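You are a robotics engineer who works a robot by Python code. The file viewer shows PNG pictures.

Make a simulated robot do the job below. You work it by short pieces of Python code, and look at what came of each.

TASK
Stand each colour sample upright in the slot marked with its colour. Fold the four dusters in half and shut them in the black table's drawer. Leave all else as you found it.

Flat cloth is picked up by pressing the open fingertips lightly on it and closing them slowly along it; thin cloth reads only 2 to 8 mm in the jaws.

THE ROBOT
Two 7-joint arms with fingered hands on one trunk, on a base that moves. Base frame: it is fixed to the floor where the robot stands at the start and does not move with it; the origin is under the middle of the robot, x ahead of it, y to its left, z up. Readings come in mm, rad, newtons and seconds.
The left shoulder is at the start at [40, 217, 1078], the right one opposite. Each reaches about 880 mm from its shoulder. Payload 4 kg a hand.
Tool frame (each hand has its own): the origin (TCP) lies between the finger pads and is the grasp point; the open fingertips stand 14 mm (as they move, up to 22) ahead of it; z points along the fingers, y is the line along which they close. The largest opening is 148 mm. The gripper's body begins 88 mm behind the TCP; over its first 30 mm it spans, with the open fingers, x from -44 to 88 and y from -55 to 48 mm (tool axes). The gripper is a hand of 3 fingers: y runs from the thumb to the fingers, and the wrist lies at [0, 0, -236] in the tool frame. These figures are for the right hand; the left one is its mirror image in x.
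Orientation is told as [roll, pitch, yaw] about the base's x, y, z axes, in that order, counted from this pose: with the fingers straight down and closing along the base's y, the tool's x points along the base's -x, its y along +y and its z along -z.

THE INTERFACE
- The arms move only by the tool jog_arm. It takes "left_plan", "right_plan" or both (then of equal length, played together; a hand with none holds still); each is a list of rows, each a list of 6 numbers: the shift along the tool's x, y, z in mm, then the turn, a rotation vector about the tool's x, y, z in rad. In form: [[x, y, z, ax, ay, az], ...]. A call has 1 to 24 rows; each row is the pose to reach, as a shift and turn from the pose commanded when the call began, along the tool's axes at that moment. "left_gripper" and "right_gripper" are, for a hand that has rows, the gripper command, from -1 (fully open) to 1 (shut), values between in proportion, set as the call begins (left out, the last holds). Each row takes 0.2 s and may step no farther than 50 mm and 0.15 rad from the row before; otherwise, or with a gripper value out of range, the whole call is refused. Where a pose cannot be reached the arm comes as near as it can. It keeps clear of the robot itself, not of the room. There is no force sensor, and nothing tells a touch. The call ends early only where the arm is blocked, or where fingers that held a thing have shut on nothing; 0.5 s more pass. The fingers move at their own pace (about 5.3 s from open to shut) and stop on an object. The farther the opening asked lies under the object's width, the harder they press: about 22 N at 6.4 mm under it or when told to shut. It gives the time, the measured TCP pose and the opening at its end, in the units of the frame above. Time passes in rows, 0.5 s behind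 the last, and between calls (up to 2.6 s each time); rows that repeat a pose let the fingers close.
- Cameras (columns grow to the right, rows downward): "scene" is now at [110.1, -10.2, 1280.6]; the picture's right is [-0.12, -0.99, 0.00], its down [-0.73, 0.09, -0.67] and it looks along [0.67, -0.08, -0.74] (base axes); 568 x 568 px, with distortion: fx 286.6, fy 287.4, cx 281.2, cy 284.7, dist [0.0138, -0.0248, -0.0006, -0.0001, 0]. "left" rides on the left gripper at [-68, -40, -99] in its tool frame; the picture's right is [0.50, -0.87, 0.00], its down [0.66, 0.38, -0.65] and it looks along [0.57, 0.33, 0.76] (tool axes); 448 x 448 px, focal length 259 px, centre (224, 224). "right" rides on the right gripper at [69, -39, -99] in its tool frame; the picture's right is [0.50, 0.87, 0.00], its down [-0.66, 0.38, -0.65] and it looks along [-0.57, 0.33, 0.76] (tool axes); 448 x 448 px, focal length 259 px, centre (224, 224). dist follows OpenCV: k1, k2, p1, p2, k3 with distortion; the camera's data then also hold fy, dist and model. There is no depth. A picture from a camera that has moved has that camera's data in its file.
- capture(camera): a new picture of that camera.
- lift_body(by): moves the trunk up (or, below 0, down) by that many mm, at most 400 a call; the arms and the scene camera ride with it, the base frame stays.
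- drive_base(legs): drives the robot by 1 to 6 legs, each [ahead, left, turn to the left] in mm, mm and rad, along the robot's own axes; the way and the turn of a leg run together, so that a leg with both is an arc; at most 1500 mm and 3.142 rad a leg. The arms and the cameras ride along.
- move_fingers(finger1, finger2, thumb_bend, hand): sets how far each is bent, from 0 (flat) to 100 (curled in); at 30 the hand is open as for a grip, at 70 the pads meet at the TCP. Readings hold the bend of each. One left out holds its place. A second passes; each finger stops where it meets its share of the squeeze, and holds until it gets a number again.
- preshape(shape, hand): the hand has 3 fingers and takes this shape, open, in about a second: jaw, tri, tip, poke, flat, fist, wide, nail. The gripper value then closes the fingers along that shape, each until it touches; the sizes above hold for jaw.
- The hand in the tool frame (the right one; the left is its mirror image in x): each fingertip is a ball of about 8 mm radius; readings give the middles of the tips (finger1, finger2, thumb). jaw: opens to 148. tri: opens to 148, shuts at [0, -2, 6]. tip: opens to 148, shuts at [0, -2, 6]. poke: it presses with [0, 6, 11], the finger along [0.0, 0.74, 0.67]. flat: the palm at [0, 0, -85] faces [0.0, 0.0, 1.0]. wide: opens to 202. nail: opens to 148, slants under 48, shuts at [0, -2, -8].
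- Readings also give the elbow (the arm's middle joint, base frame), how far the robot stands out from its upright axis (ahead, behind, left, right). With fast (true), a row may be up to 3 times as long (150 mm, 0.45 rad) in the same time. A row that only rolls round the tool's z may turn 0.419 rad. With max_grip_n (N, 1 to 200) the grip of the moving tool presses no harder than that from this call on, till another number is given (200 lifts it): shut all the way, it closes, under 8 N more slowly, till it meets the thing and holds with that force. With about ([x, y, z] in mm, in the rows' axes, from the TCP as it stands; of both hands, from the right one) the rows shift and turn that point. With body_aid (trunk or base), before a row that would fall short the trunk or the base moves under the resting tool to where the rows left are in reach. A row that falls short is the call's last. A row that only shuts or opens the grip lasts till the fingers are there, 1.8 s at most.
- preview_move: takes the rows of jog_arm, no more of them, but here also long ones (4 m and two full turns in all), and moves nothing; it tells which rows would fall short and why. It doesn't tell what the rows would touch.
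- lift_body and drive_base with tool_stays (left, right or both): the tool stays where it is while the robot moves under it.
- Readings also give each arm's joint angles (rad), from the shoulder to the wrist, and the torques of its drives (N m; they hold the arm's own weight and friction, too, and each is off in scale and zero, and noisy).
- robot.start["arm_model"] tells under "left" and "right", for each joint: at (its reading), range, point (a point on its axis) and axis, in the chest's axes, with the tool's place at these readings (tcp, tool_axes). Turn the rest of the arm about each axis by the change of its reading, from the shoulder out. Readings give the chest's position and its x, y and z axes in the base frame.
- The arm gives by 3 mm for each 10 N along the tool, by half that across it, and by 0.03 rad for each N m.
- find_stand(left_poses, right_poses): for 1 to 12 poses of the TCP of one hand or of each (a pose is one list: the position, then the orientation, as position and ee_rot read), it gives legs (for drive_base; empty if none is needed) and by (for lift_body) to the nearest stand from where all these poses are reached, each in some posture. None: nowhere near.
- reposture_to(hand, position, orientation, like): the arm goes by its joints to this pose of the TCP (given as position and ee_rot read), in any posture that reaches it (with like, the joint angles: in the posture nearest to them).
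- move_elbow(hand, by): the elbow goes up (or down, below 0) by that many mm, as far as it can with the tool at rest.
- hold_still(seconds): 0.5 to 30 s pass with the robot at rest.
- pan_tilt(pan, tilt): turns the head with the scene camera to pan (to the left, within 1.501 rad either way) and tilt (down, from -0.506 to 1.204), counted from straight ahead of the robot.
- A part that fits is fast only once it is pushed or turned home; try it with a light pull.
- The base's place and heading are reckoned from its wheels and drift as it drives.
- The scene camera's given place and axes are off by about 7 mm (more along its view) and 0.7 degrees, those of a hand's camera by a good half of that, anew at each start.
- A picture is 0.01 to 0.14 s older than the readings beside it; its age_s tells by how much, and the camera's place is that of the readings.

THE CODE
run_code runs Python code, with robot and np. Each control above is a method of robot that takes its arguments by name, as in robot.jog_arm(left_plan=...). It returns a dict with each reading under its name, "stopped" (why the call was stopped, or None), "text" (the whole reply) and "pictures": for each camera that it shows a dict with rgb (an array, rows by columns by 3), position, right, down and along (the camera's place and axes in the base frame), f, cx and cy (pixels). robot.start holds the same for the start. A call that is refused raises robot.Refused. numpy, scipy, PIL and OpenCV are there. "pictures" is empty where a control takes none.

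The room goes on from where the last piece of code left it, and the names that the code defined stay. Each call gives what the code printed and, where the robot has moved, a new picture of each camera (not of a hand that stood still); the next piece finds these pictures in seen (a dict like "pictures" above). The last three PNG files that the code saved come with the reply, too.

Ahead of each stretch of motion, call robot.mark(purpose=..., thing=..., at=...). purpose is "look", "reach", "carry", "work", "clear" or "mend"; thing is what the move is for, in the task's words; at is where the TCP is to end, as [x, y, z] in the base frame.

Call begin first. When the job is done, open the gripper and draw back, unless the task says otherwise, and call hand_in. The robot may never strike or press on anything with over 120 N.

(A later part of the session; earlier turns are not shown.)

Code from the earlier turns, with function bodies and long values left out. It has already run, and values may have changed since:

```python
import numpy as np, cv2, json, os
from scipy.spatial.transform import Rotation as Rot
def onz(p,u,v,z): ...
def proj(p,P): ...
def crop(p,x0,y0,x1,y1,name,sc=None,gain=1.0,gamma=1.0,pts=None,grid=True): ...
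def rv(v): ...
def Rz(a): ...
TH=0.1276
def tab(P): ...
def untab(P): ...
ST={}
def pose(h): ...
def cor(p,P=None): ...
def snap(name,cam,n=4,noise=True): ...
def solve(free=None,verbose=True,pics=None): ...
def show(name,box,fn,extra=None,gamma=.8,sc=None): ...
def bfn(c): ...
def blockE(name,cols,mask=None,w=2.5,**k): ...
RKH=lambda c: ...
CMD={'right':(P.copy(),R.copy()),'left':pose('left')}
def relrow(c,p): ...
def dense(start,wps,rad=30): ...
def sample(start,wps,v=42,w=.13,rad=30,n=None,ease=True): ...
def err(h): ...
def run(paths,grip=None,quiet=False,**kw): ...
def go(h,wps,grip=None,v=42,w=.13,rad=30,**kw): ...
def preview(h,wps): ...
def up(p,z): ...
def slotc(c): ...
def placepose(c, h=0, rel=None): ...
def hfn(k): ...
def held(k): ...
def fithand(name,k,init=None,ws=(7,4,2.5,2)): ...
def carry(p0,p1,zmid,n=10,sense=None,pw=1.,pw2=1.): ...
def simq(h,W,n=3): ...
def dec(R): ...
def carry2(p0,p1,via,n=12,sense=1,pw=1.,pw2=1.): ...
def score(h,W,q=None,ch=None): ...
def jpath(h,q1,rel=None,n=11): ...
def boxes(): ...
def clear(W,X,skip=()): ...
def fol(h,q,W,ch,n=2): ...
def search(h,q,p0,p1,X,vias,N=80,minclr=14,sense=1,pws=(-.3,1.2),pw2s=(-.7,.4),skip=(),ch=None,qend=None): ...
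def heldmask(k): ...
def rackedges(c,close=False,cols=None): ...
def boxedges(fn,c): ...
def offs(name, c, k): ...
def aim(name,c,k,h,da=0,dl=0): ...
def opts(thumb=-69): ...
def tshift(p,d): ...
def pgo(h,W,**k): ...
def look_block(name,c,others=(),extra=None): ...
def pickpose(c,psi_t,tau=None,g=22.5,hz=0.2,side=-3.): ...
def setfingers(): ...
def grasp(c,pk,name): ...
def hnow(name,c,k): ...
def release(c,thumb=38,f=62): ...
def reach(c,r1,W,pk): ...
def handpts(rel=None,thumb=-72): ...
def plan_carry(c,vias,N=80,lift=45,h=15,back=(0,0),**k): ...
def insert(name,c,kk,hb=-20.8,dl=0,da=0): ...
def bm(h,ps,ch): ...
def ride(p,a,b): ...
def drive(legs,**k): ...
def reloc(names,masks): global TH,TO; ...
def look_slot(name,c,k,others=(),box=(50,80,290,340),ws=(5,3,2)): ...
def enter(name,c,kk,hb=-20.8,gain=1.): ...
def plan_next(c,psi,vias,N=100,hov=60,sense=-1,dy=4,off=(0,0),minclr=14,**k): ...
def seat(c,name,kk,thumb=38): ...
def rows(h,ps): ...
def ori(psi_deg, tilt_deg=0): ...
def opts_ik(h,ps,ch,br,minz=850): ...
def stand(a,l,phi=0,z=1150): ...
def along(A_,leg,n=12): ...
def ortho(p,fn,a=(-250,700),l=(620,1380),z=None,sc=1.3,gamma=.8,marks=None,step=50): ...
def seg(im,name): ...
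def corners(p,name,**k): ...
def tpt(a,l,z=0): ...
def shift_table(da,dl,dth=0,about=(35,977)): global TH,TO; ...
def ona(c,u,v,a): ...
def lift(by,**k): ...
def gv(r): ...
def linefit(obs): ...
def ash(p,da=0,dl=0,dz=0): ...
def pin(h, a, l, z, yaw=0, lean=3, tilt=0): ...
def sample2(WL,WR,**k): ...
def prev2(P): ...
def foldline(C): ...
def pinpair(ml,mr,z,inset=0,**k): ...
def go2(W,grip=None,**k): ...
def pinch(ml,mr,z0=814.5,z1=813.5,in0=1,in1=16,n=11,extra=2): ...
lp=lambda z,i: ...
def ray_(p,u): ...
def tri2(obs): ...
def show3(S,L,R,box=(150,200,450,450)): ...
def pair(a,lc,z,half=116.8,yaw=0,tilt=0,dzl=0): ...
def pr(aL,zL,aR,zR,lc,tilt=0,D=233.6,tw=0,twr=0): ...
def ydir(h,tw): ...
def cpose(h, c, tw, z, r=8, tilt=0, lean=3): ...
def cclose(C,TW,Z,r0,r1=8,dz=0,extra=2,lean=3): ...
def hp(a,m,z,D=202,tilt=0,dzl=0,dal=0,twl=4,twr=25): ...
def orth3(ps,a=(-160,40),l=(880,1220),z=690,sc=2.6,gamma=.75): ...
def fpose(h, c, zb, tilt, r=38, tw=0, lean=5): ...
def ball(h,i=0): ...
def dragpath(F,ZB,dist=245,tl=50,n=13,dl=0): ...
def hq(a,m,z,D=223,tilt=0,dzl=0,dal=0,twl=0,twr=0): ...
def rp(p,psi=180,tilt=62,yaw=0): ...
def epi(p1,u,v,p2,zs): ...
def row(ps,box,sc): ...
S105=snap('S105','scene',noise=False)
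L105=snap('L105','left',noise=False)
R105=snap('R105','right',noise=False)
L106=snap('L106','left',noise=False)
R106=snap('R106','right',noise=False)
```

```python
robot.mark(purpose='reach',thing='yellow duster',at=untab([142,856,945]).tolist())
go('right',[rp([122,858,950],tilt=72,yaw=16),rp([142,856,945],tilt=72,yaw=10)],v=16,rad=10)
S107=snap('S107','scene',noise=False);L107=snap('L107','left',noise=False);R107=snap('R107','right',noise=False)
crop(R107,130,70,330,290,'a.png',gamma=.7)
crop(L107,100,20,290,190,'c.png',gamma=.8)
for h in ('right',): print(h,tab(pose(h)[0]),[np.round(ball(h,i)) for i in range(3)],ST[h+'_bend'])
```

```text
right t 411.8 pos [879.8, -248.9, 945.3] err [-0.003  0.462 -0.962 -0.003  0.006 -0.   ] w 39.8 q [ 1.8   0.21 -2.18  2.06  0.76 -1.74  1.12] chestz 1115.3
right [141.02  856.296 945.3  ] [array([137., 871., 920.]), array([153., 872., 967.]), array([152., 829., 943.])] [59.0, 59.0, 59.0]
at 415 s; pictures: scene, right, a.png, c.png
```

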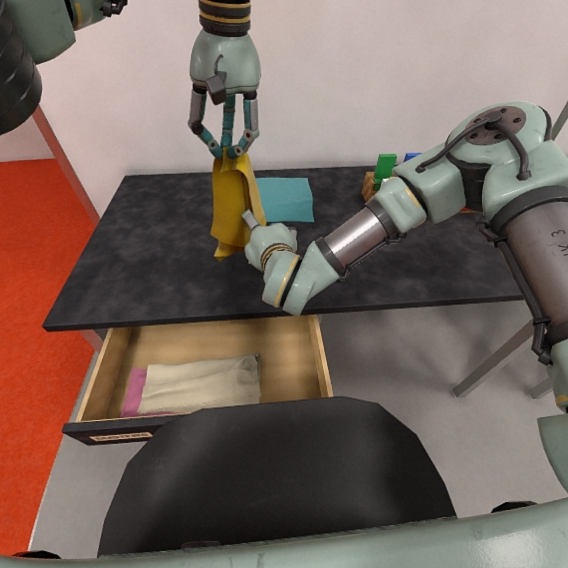

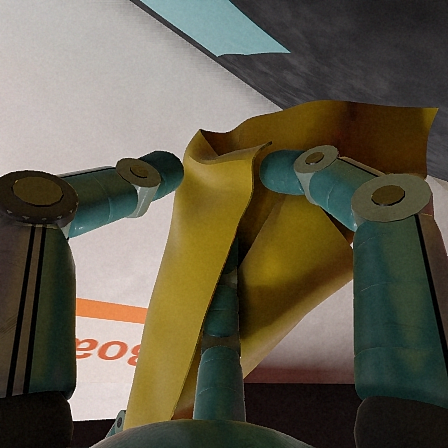

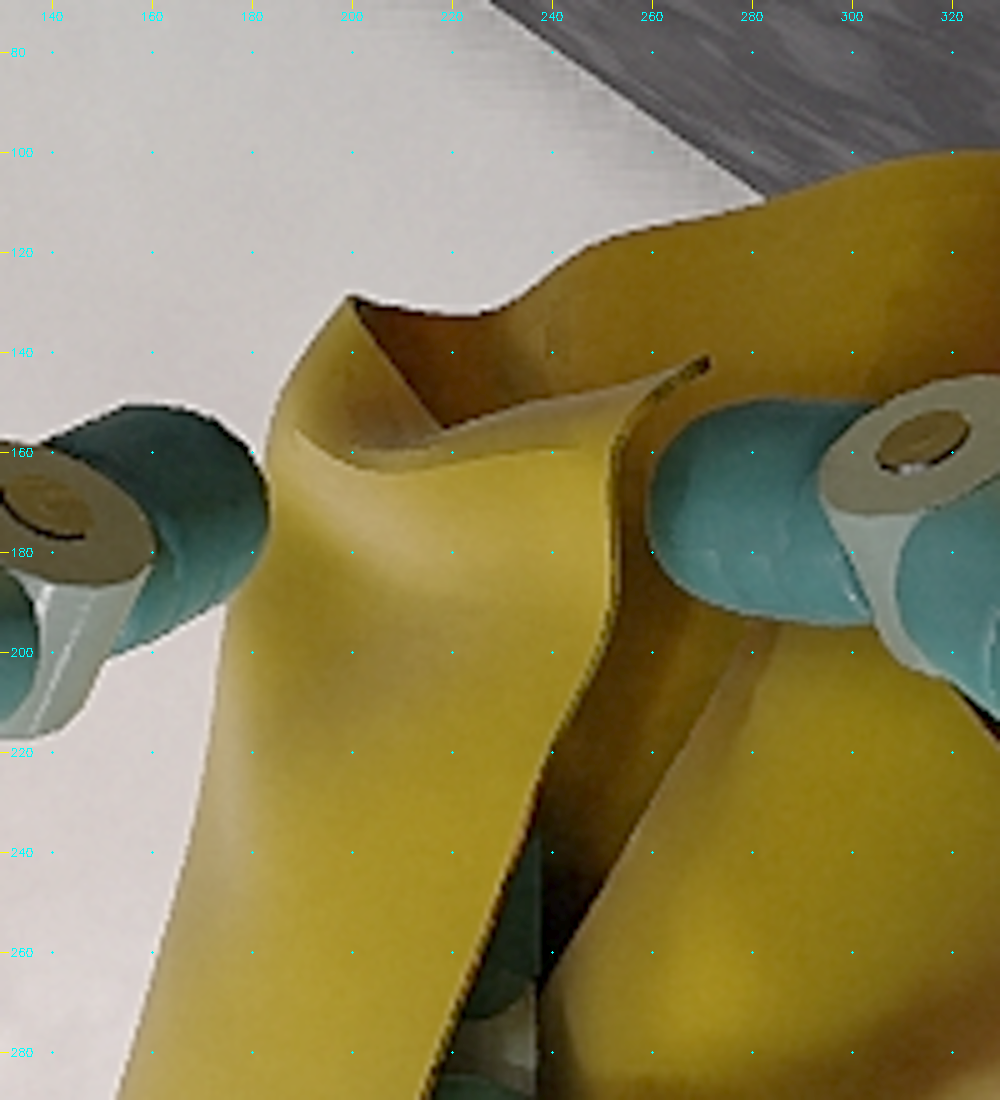

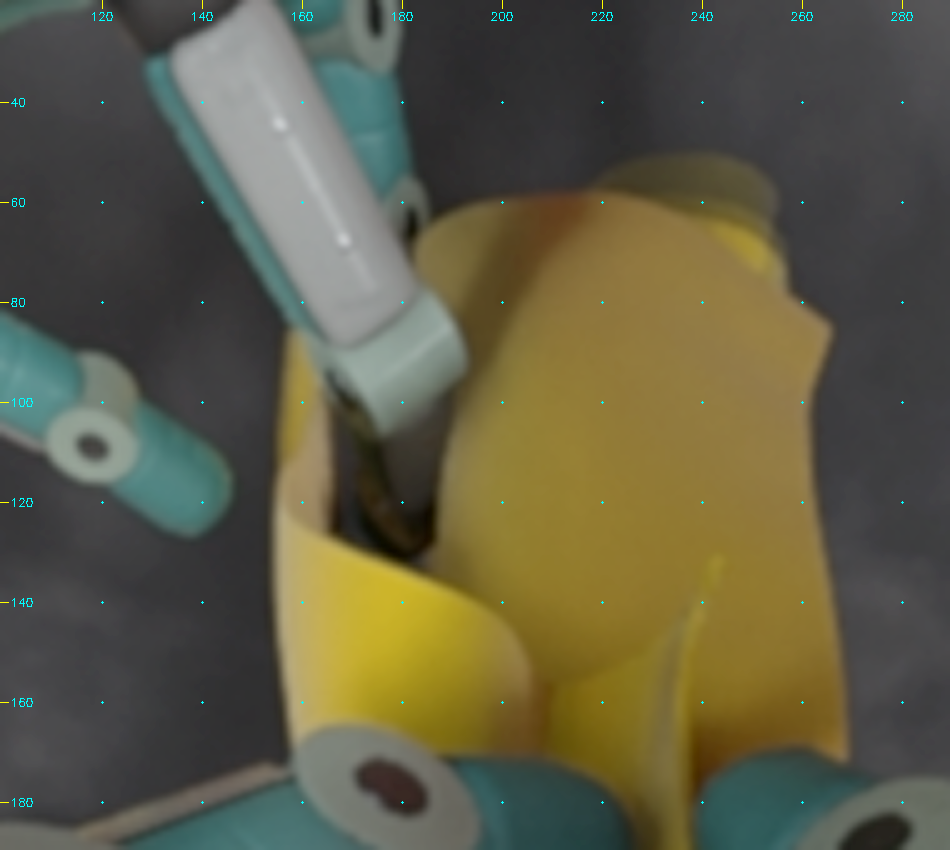

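```python
robot.mark(purpose='reach',thing='yellow duster',at=untab([146,855,946]).tolist())
W=[rp([142+4*t,856-t,945+t],tilt=72,yaw=10-4*t) for t in (.3,.6,.85,1,1,1,1)]
run({'right':W},grip={'right':1})
S108=snap('S108','scene',noise=False);L108=snap('L108','left',noise=False);R108=snap('R108','right',noise=False)
crop(R108,130,70,330,290,'a.png',gamma=.7)
crop(L108,100,20,290,190,'c.png',gamma=.8)
for h in ('right',): print(h,tab(pose(h)[0]),ST[h+'_fingertips'],ST[h+'_bend'])
```

```text
right t 416.6 pos [884.5, -250.1, 946.5] err [-0.322 -0.397 -0.628 -0.003  0.002 -0.001] w 0.0 q [ 1.78  0.18 -2.15  2.03  0.85 -1.82  1.16] chestz 1115.3
right [145.546 854.554 946.5  ] [[6.4, 4.3, 7.9], [-5.6, 5.7, 7.6], [-0.1, -9.8, 7.5]] [69.0, 69.0, 70.0]
at 418 s; pictures: scene, right, a.png, c.png
```

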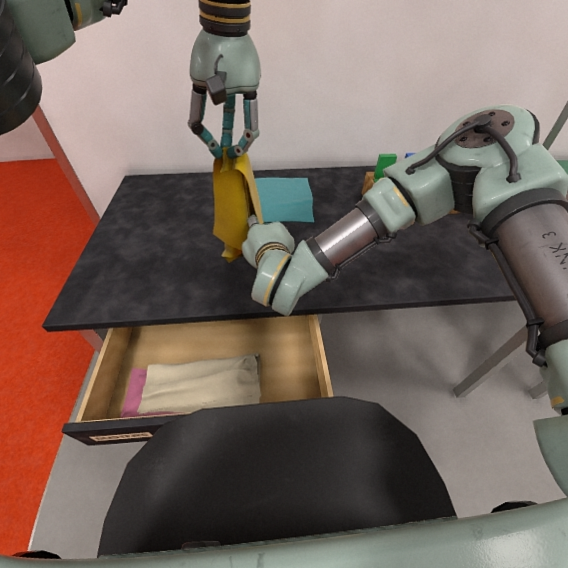

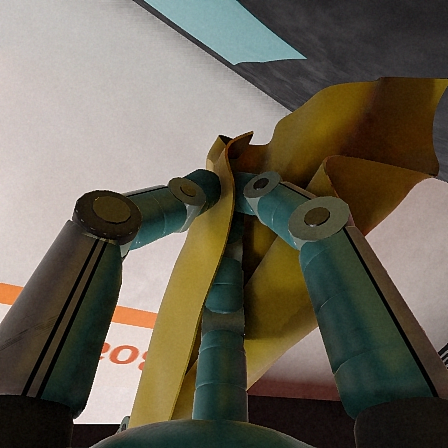

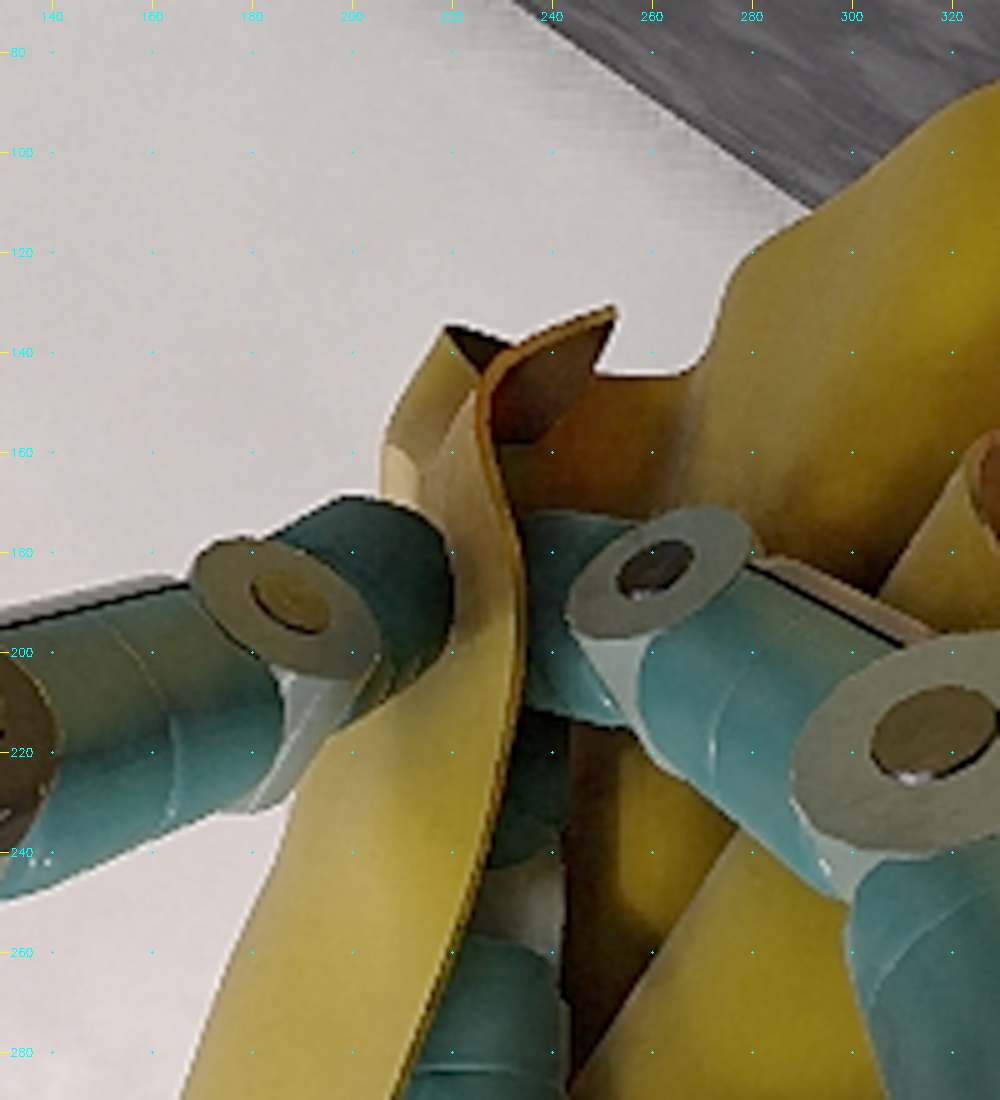

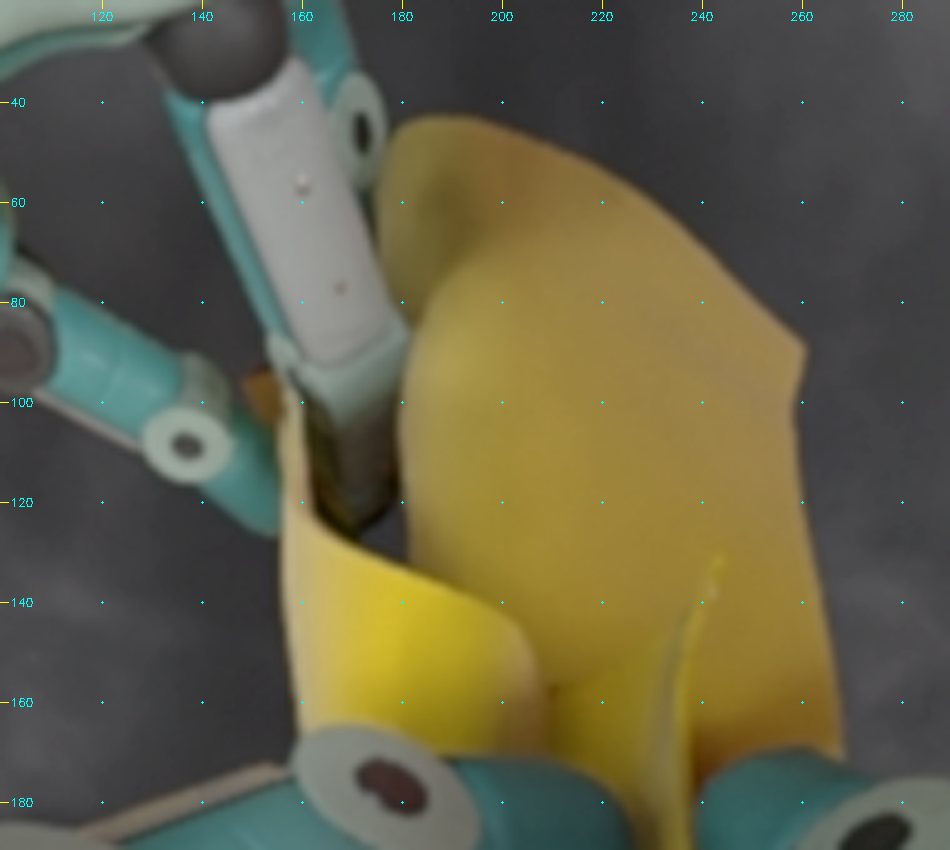

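```python
def tipmid(h):
    P,R=pose(h);T=np.array(ST[h+'_fingertips']);return tab(P+R@T.mean(0))
print(tipmid('left'),tipmid('right'),np.linalg.norm(tipmid('left')-tipmid('right')),ST['left_fingertips'])
for lr in (850,880,900):
    WR=[rp([120,815,965],psi=215,tilt=42),rp([50,lr-25,1030],psi=255,tilt=10),rp([-60,lr,1020],psi=265,tilt=-5),rp([-140,lr,960],psi=265,tilt=-12),rp([-150,lr,920],psi=265,tilt=-12),rp([-45,lr,850],psi=265,tilt=10),rp([-18,lr,790],psi=265,tilt=22),rp([-100,lr,755],psi=265,tilt=-20),rp([-90,lr,725],psi=265,tilt=-5)]
    print(lr,score('right',WR))
```

```text
[ 126.195  905.183 1120.728] [152.713 855.394 943.897] 185.61058399651856 [[-10.5, 0.9, 2.5], [6.2, -1.6, -0.2], [-0.4, -19.1, 5.9]]
850 {'err': np.float64(0.0), 'q2max': np.float64(0.22), 'marg': np.float64(0.14), 'q6': (np.float64(-1.49), np.float64(-0.78)), 'end': array([ 1.79, -0.03, -2.42,  1.87,  1.89, -0.78, -1.14]), 'elbz': 1153}
880 {'err': np.float64(0.0), 'q2max': np.float64(0.18), 'marg': np.float64(0.14), 'q6': (np.float64(-1.5), np.float64(-0.81)), 'end': array([ 1.78, -0.1 , -2.39,  1.81,  1.96, -0.81, -1.15]), 'elbz': 1146}
900 {'err': np.float64(0.0), 'q2max': np.float64(0.18), 'marg': np.float64(0.13), 'q6': (np.float64(-1.52), np.float64(-0.84)), 'end': array([ 1.77, -0.14, -2.37,  1.76,  2.  , -0.84, -1.15]), 'elbz': 1141}
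at 418 s; pictures: none, as the robot has not moved
```

```python
robot.mark(purpose='carry',thing='yellow duster',at=untab([-135,1092,965]).tolist())
WL=[pin('left',112,965,1092,16,tilt=5),pin('left',45,1040,1062,6,tilt=0),pin('left',-55,1085,1025,0,tilt=-3),pin('left',-135,1092,968,0,tilt=-6)]
WR=[rp([122,832,968],psi=213,tilt=44),rp([52,855,1030],psi=252,tilt=12),rp([-55,893,1025],psi=265,tilt=-5),rp([-135,899,968],psi=265,tilt=-12)]
# same number of rows per leg for both hands, so that their distance stays under control
def legs2(WL,WR,ns):
    from scipy.interpolate import PchipInterpolator
    from scipy.spatial.transform import RotationSpline
    t=np.r_[0,np.cumsum(ns)];n=int(t[-1])+1
    u=np.ones(n);u[0]=.5;u[-1]=.5;u=np.cumsum(u)/u.sum()*t[-1];P={}
    for h,W in (('left',WL),('right',WR)):
        W=[CMD[h]]+W;X=PchipInterpolator(t,np.array([w[0] for w in W]))(u);Q=RotationSpline(t,Rot.from_matrix([w[1] for w in W]))(u).as_matrix()
        P[h]=list(zip(X,Q))
    return P
P=legs2(WL,WR,[7,7,4,3])
d=[np.linalg.norm(a[0]-(b[0]+b[1]@[0,0,7.5])) for a,b in zip(P['left'],P['right'])];print(np.round(d))
for h in P:
    W=[CMD[h]]+P[h];print(h,max(np.linalg.norm(W[i+1][0]-W[i][0]) for i in range(len(W)-1)),max(Rot.from_matrix(W[i][1].T@W[i+1][1]).magnitude() for i in range(len(W)-1)))
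print(prev2(P))
```

```text
[186. 185. 185. 185. 185. 185. 186. 186. 185. 183. 182. 183. 184. 187. 191. 193. 193. 192. 192. 192. 193. 193.]
left 34.14209167089174 0.03424200050899946
right 36.017612754348015 0.13117503539333747
True
at 418 s; pictures: scene
```

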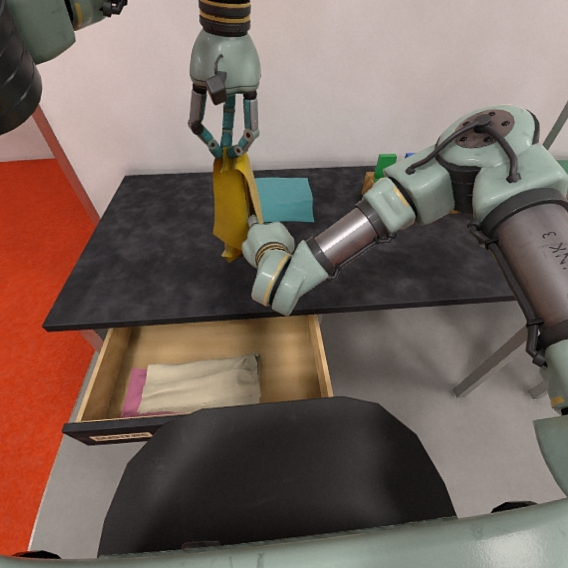

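```python
run(P)
S109=snap('S109','scene',noise=False);L109=snap('L109','left',noise=False);R109=snap('R109','right',noise=False)
show3(S109,L109,R109,box=(50,150,400,470))
for h in ('left','right'): print(h,tab(pose(h)[0]),ST[h+'_fingertips'],ST[h+'_bend'])
```

```text
left t 423.0 pos [577.3, -46.6, 968.5] err [-0.729 -0.684 -0.391 -0.005 -0.003  0.001] w 6.5 q [ 1.93  0.94 -1.67  2.34 -1.85  2.    2.31] chestz 1116.5
right t 423.0 pos [599.7, -238.0, 968.1] err [-0.876  0.953  0.083 -0.    -0.001  0.001] w 0.0 q [ 2.08  0.1  -1.86  1.92  2.62 -1.41 -1.06] chestz 1116.5
left [-135.68  1092.662  968.5  ] [[-10.5, 0.9, 2.5], [6.2, -1.6, -0.2], [-0.4, -19.1, 5.9]] [71.0, 73.0, 65.0]
right [-135.872  899.956  968.1  ] [[5.0, 3.8, 6.8], [-5.6, 6.0, 7.5], [-0.1, -7.9, 7.4]] [70.0, 70.0, 70.0]
at 425 s; pictures: scene, right, left, a.png, b.png
```

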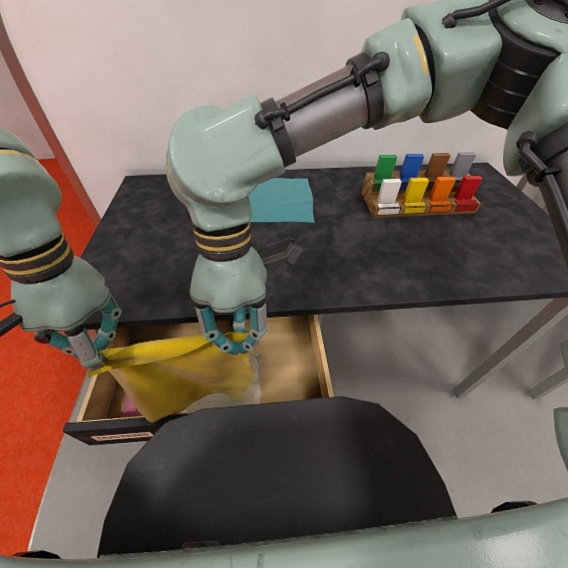

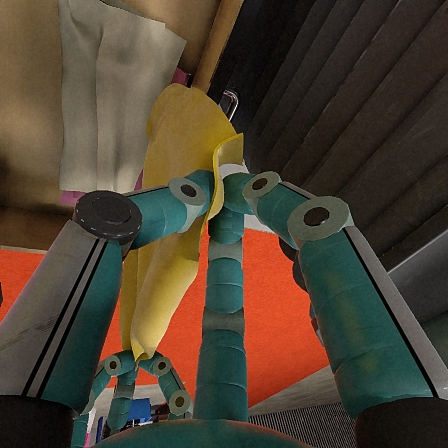

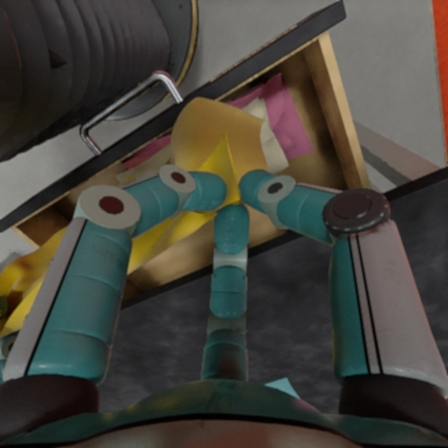

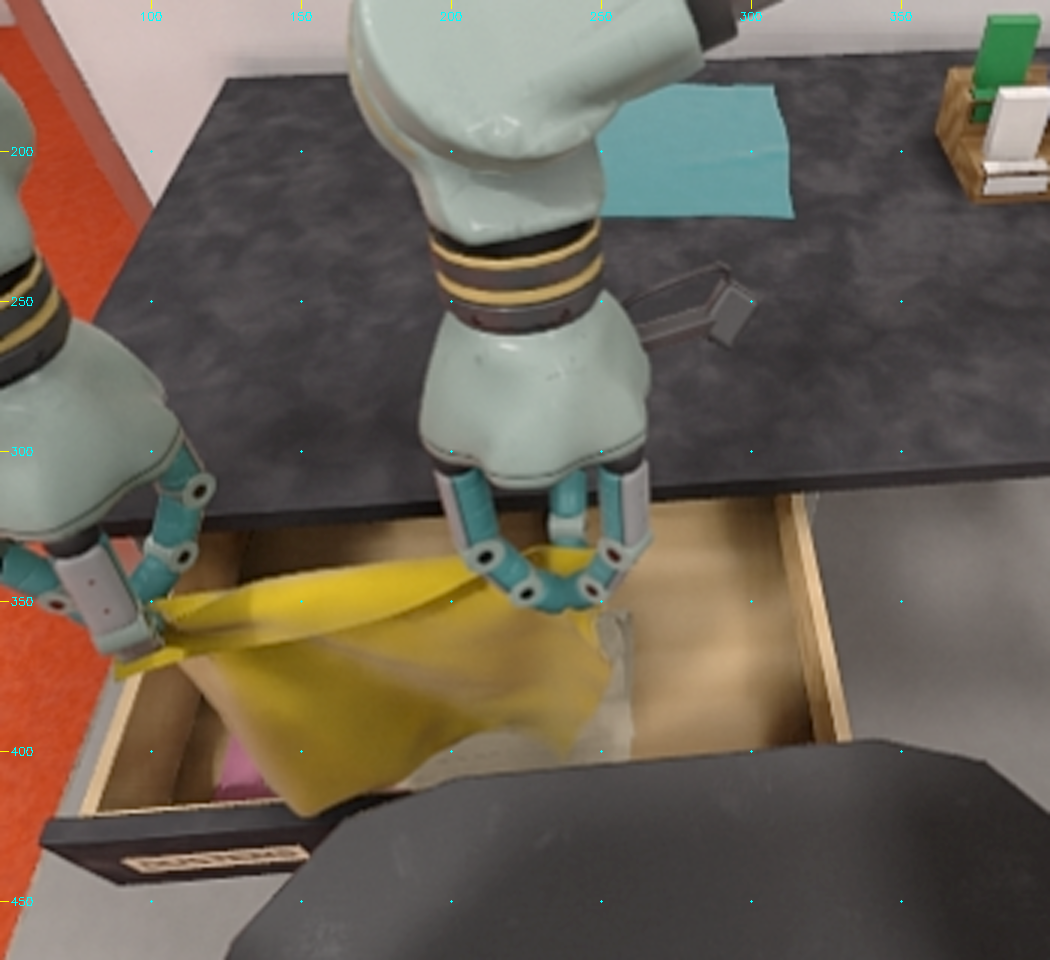

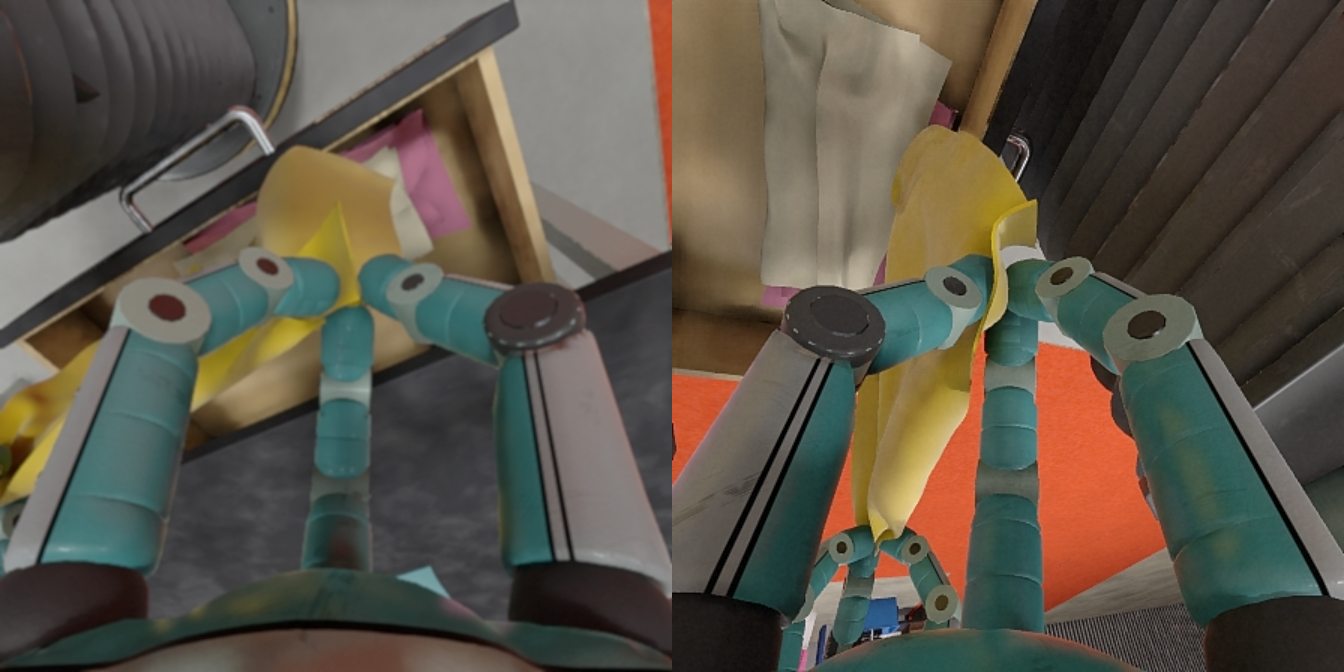

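```python
S110=snap('S110','scene',noise=False);L110=snap('L110','left',noise=False);R110=snap('R110','right',noise=False)
crop(S110,70,310,290,450,'a.png',gamma=.7)
crop(R110,100,60,300,380,'b.png',gamma=.7)
crop(L110,0,70,320,350,'c.png',gamma=.7)
```

```text
at 425 s; pictures: a.png, b.png, c.png
```

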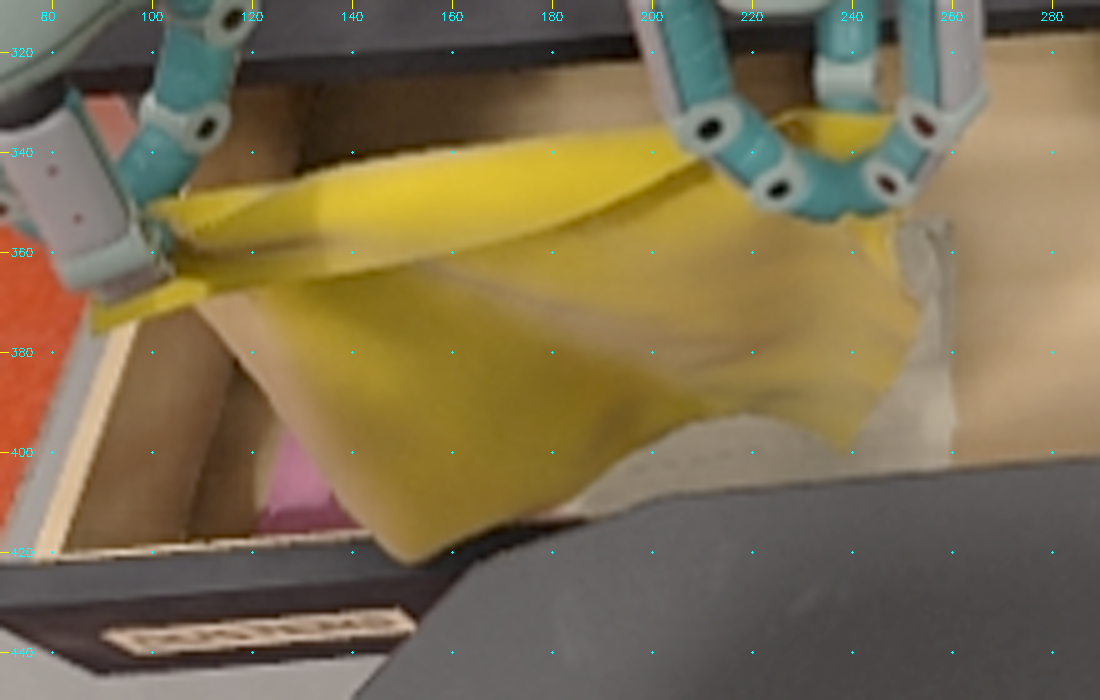

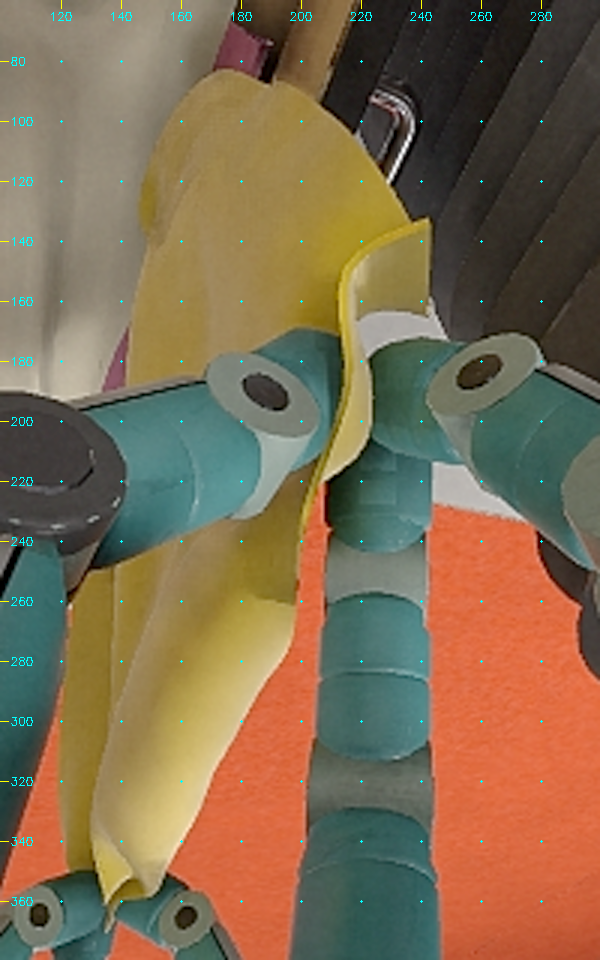

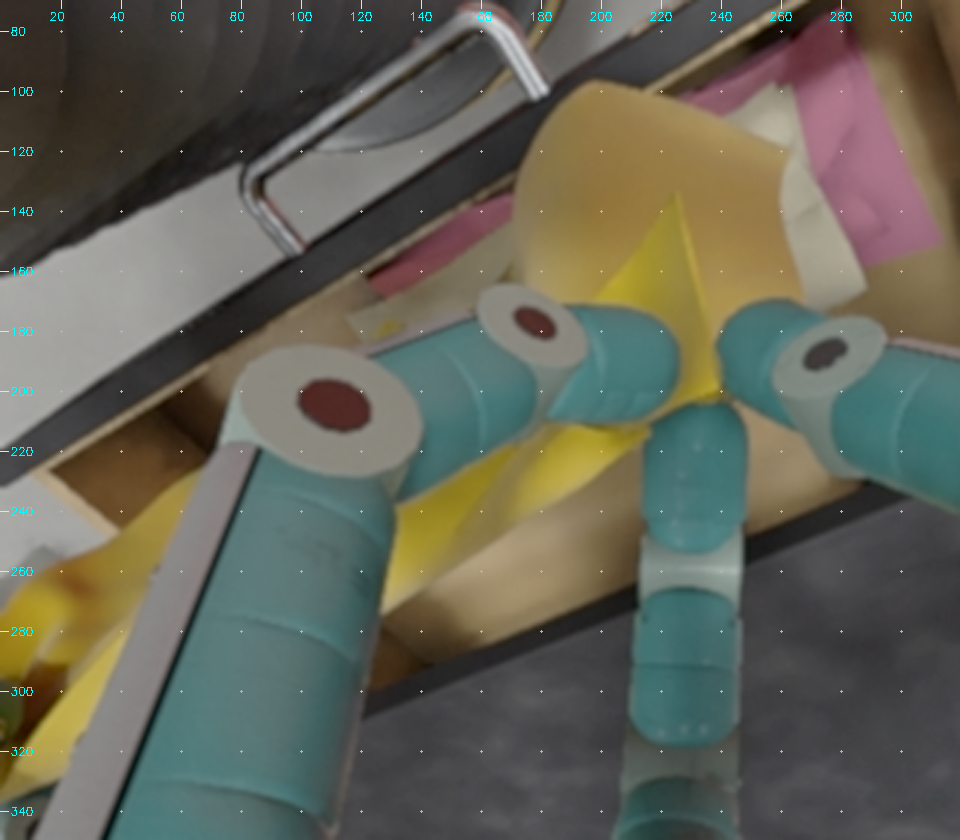

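```python
S111=snap('S111','scene',n=2,noise=False);L111=snap('L111','left',n=2,noise=False);R111=snap('R111','right',n=2,noise=False)
crop(S111,70,310,290,450,'a.png',gamma=.7)
crop(R111,120,60,260,200,'b.png',gamma=.7)
crop(L111,100,70,300,230,'c.png',gamma=.7)
def epz(p1,u,v,others,zs):
    for z in zs:
        X=onz(cor(p1),u,v,z);X=np.array(X)
        B=untab(X) if abs(X[1])>700 else X
        print(z,np.round(tab(B)),[np.round(proj(cor(p),B)) for p in others])
epz(S111,152,422,[L111,R111],[740,760,780,800]);print()
epz(S111,238,399,[L111,R111],[740,760,780,800]);print()
epz(S111,220,393,[L111,R111],[740,760,780,800]);print()
epz(L111,262,120,[S111,R111],[740,760,780,800,820])
```

```text
740 [-162. 1087.  740.] [array([210.,  97.]), array([160., 201.])]
760 [-169. 1079.  760.] [array([200.,  98.]), array([166., 206.])]
780 [-175. 1071.  780.] [array([188.,  99.]), array([172., 212.])]
800 [-181. 1063.  800.] [array([175., 101.]), array([179., 219.])]

740 [-133.  924.  740.] [array([123., 180.]), array([174.,  87.])]
760 [-140.  921.  760.] [array([112., 183.]), array([182.,  94.])]
780 [-148.  919.  780.] [array([101., 186.]), array([191., 102.])]
800 [-155.  917.  800.] [array([ 88., 189.]), array([201., 110.])]

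740 [-118.  960.  740.] [array([150., 177.]), array([151., 113.])]
760 [-125.  957.  760.] [array([140., 180.]), array([159., 120.])]
780 [-133.  953.  780.] [array([129., 182.]), array([168., 127.])]
800 [-141.  950.  800.] [array([117., 186.]), array([177., 136.])]

740 [-108. 1129.  740.] [array([136., 395.]), array([117., 213.])]
760 [-113. 1129.  760.] [array([132., 394.]), array([120., 223.])]
780 [-118. 1129.  780.] [array([127., 393.]), array([122., 233.])]
800 [-123. 1129.  800.] [array([122., 391.]), array([125., 244.])]
820 [-128. 1129.  820.] [array([117., 390.]), array([127., 255.])]
at 425 s; pictures: a.png, b.png, c.png
```

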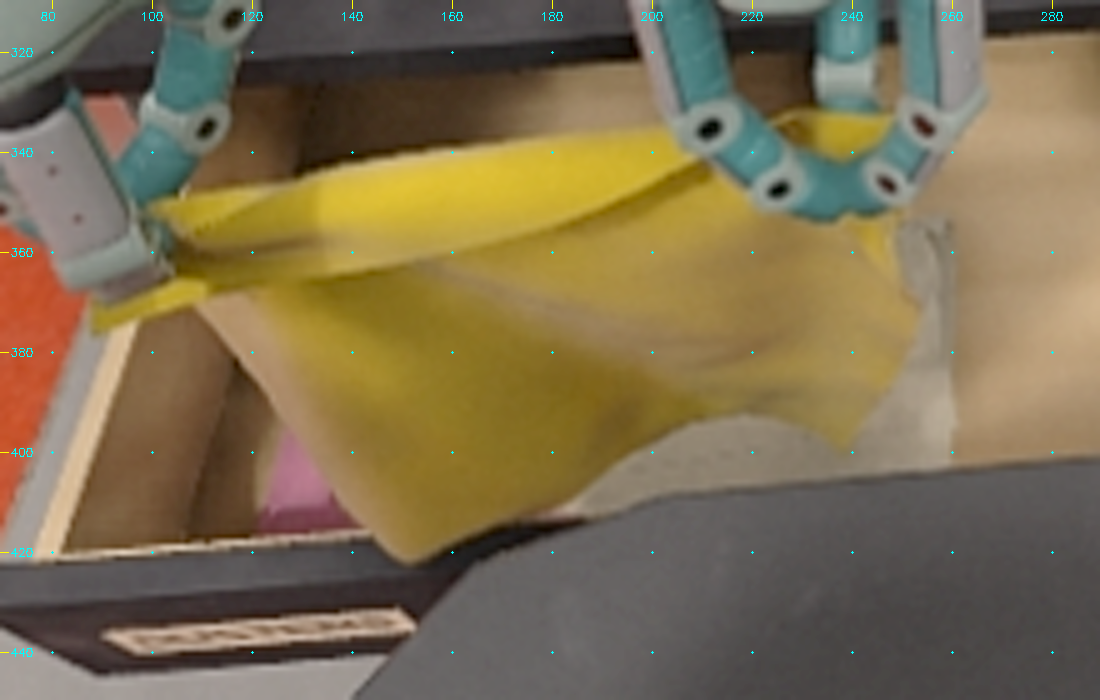

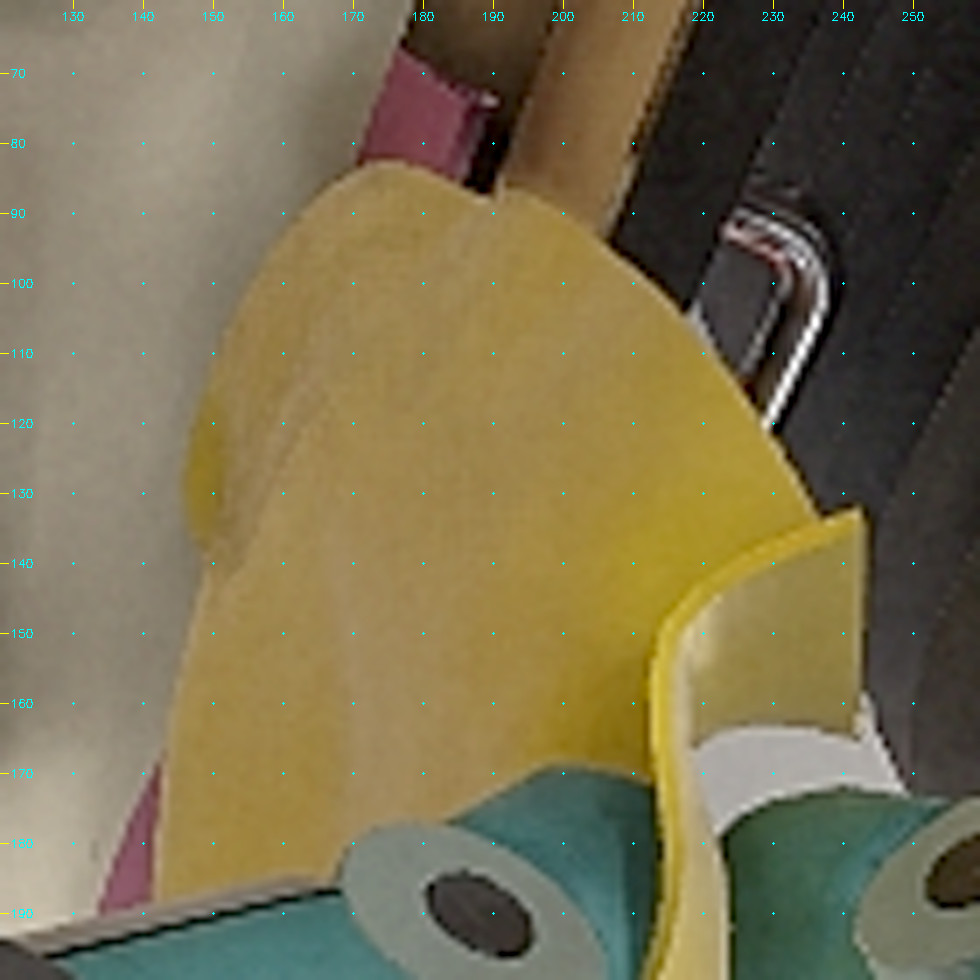

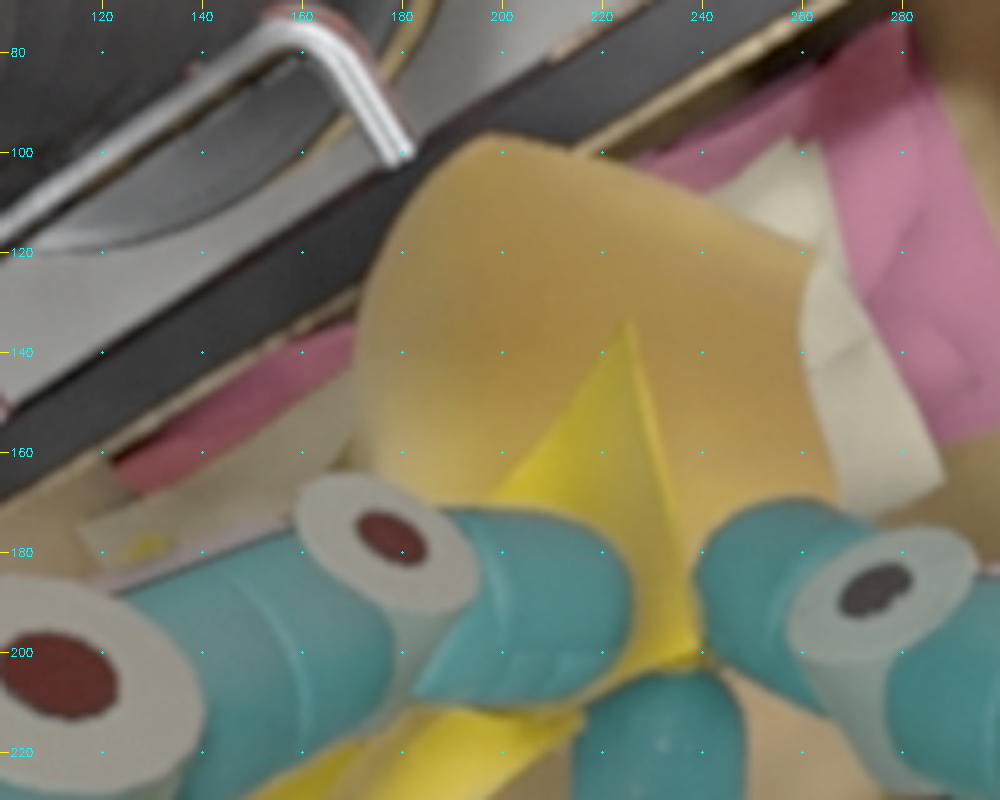

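```python
def yq(a,m,z,D=196,tilt=0,dzl=-16,dal=0,twl=22,psi=267,tr=None):
    # z: height of the right fingertips; left pinch lies at the left TCP, the right one 7 mm ahead of its TCP
    hl=np.sqrt(D**2-dzl**2-dal**2)/2
    Rr=ori(psi,tilt if tr is None else tr);pr=untab([a-dal/2,m-hl,z])-Rr@np.array([0,0,7.3])
    Pl,Rl=pin('left',a+dal/2,m+hl,z+dzl,twl,tilt=0)
    Rl=Rz(TH)@rv([0,-np.radians(tilt),0])@Rz(-TH)@Rl
    return {'left':(Pl-Rl@np.array([-2,0,1.]),Rl),'right':(pr,Rr)}
w=yq(-124,1000,974,tilt=-8,dzl=-12)
for h in w: print(h,tab(w[h][0]),score(h,[w[h]]))
robot.mark(purpose='work',thing='yellow duster',at=w['right'][0].tolist())
go2([w],v=20,w=.1)
S112=snap('S112','scene',n=3,noise=False);L112=snap('L112','left',n=3,noise=False);R112=snap('R112','right',n=3,noise=False)
crop(S112,70,300,290,450,'a.png',gamma=.7)
crop(R112,100,50,300,250,'b.png',gamma=.7)
crop(L112,60,50,330,260,'c.png',gamma=.7)
for h in ('left','right'): print(h,tab(pose(h)[0]),ST[h+'_fingertips'],ST[h+'_bend'])
```

```text
left [-122.005 1098.517  962.728] {'err': np.float64(0.0), 'q2max': np.float64(0.92), 'marg': np.float64(0.27), 'q6': (np.float64(2.03), np.float64(2.03)), 'end': array([ 1.89,  0.92, -1.68,  2.24, -1.87,  2.03,  2.58]), 'elbz': 1189}
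right [-122.984  902.184  981.229] {'err': np.float64(0.1), 'q2max': np.float64(0.09), 'marg': np.float64(0.27), 'q6': (np.float64(-1.44), np.float64(-1.44)), 'end': array([ 2.1 ,  0.09, -1.85,  1.89,  2.6 , -1.44, -1.08]), 'elbz': 1297}
left t 426.7 pos [589.5, -39.3, 963.3] err [-0.732 -0.282 -0.454 -0.     0.002 -0.003] w 6.2 q [ 1.89  0.93 -1.66  2.26 -1.87  2.04  2.6 ] chestz 1116.5
right t 426.7 pos [611.7, -234.2, 981.3] err [-0.111  0.536  0.003  0.001 -0.002 -0.003] w 0.0 q [ 2.11  0.09 -1.84  1.91  2.59 -1.44 -1.07] chestz 1116.5
left [-122.708 1098.482  963.3  ] [[-10.5, 0.9, 2.5], [6.2, -1.6, -0.2], [-0.4, -19.1, 5.9]] [71.0, 73.0, 65.0]
right [-123.509  902.323  981.3  ] [[5.0, 3.8, 6.8], [-5.6, 6.0, 7.5], [-0.1, -7.9, 7.4]] [70.0, 70.0, 70.0]
at 429 s; pictures: scene, right, left, a.png, b.png, c.png
```

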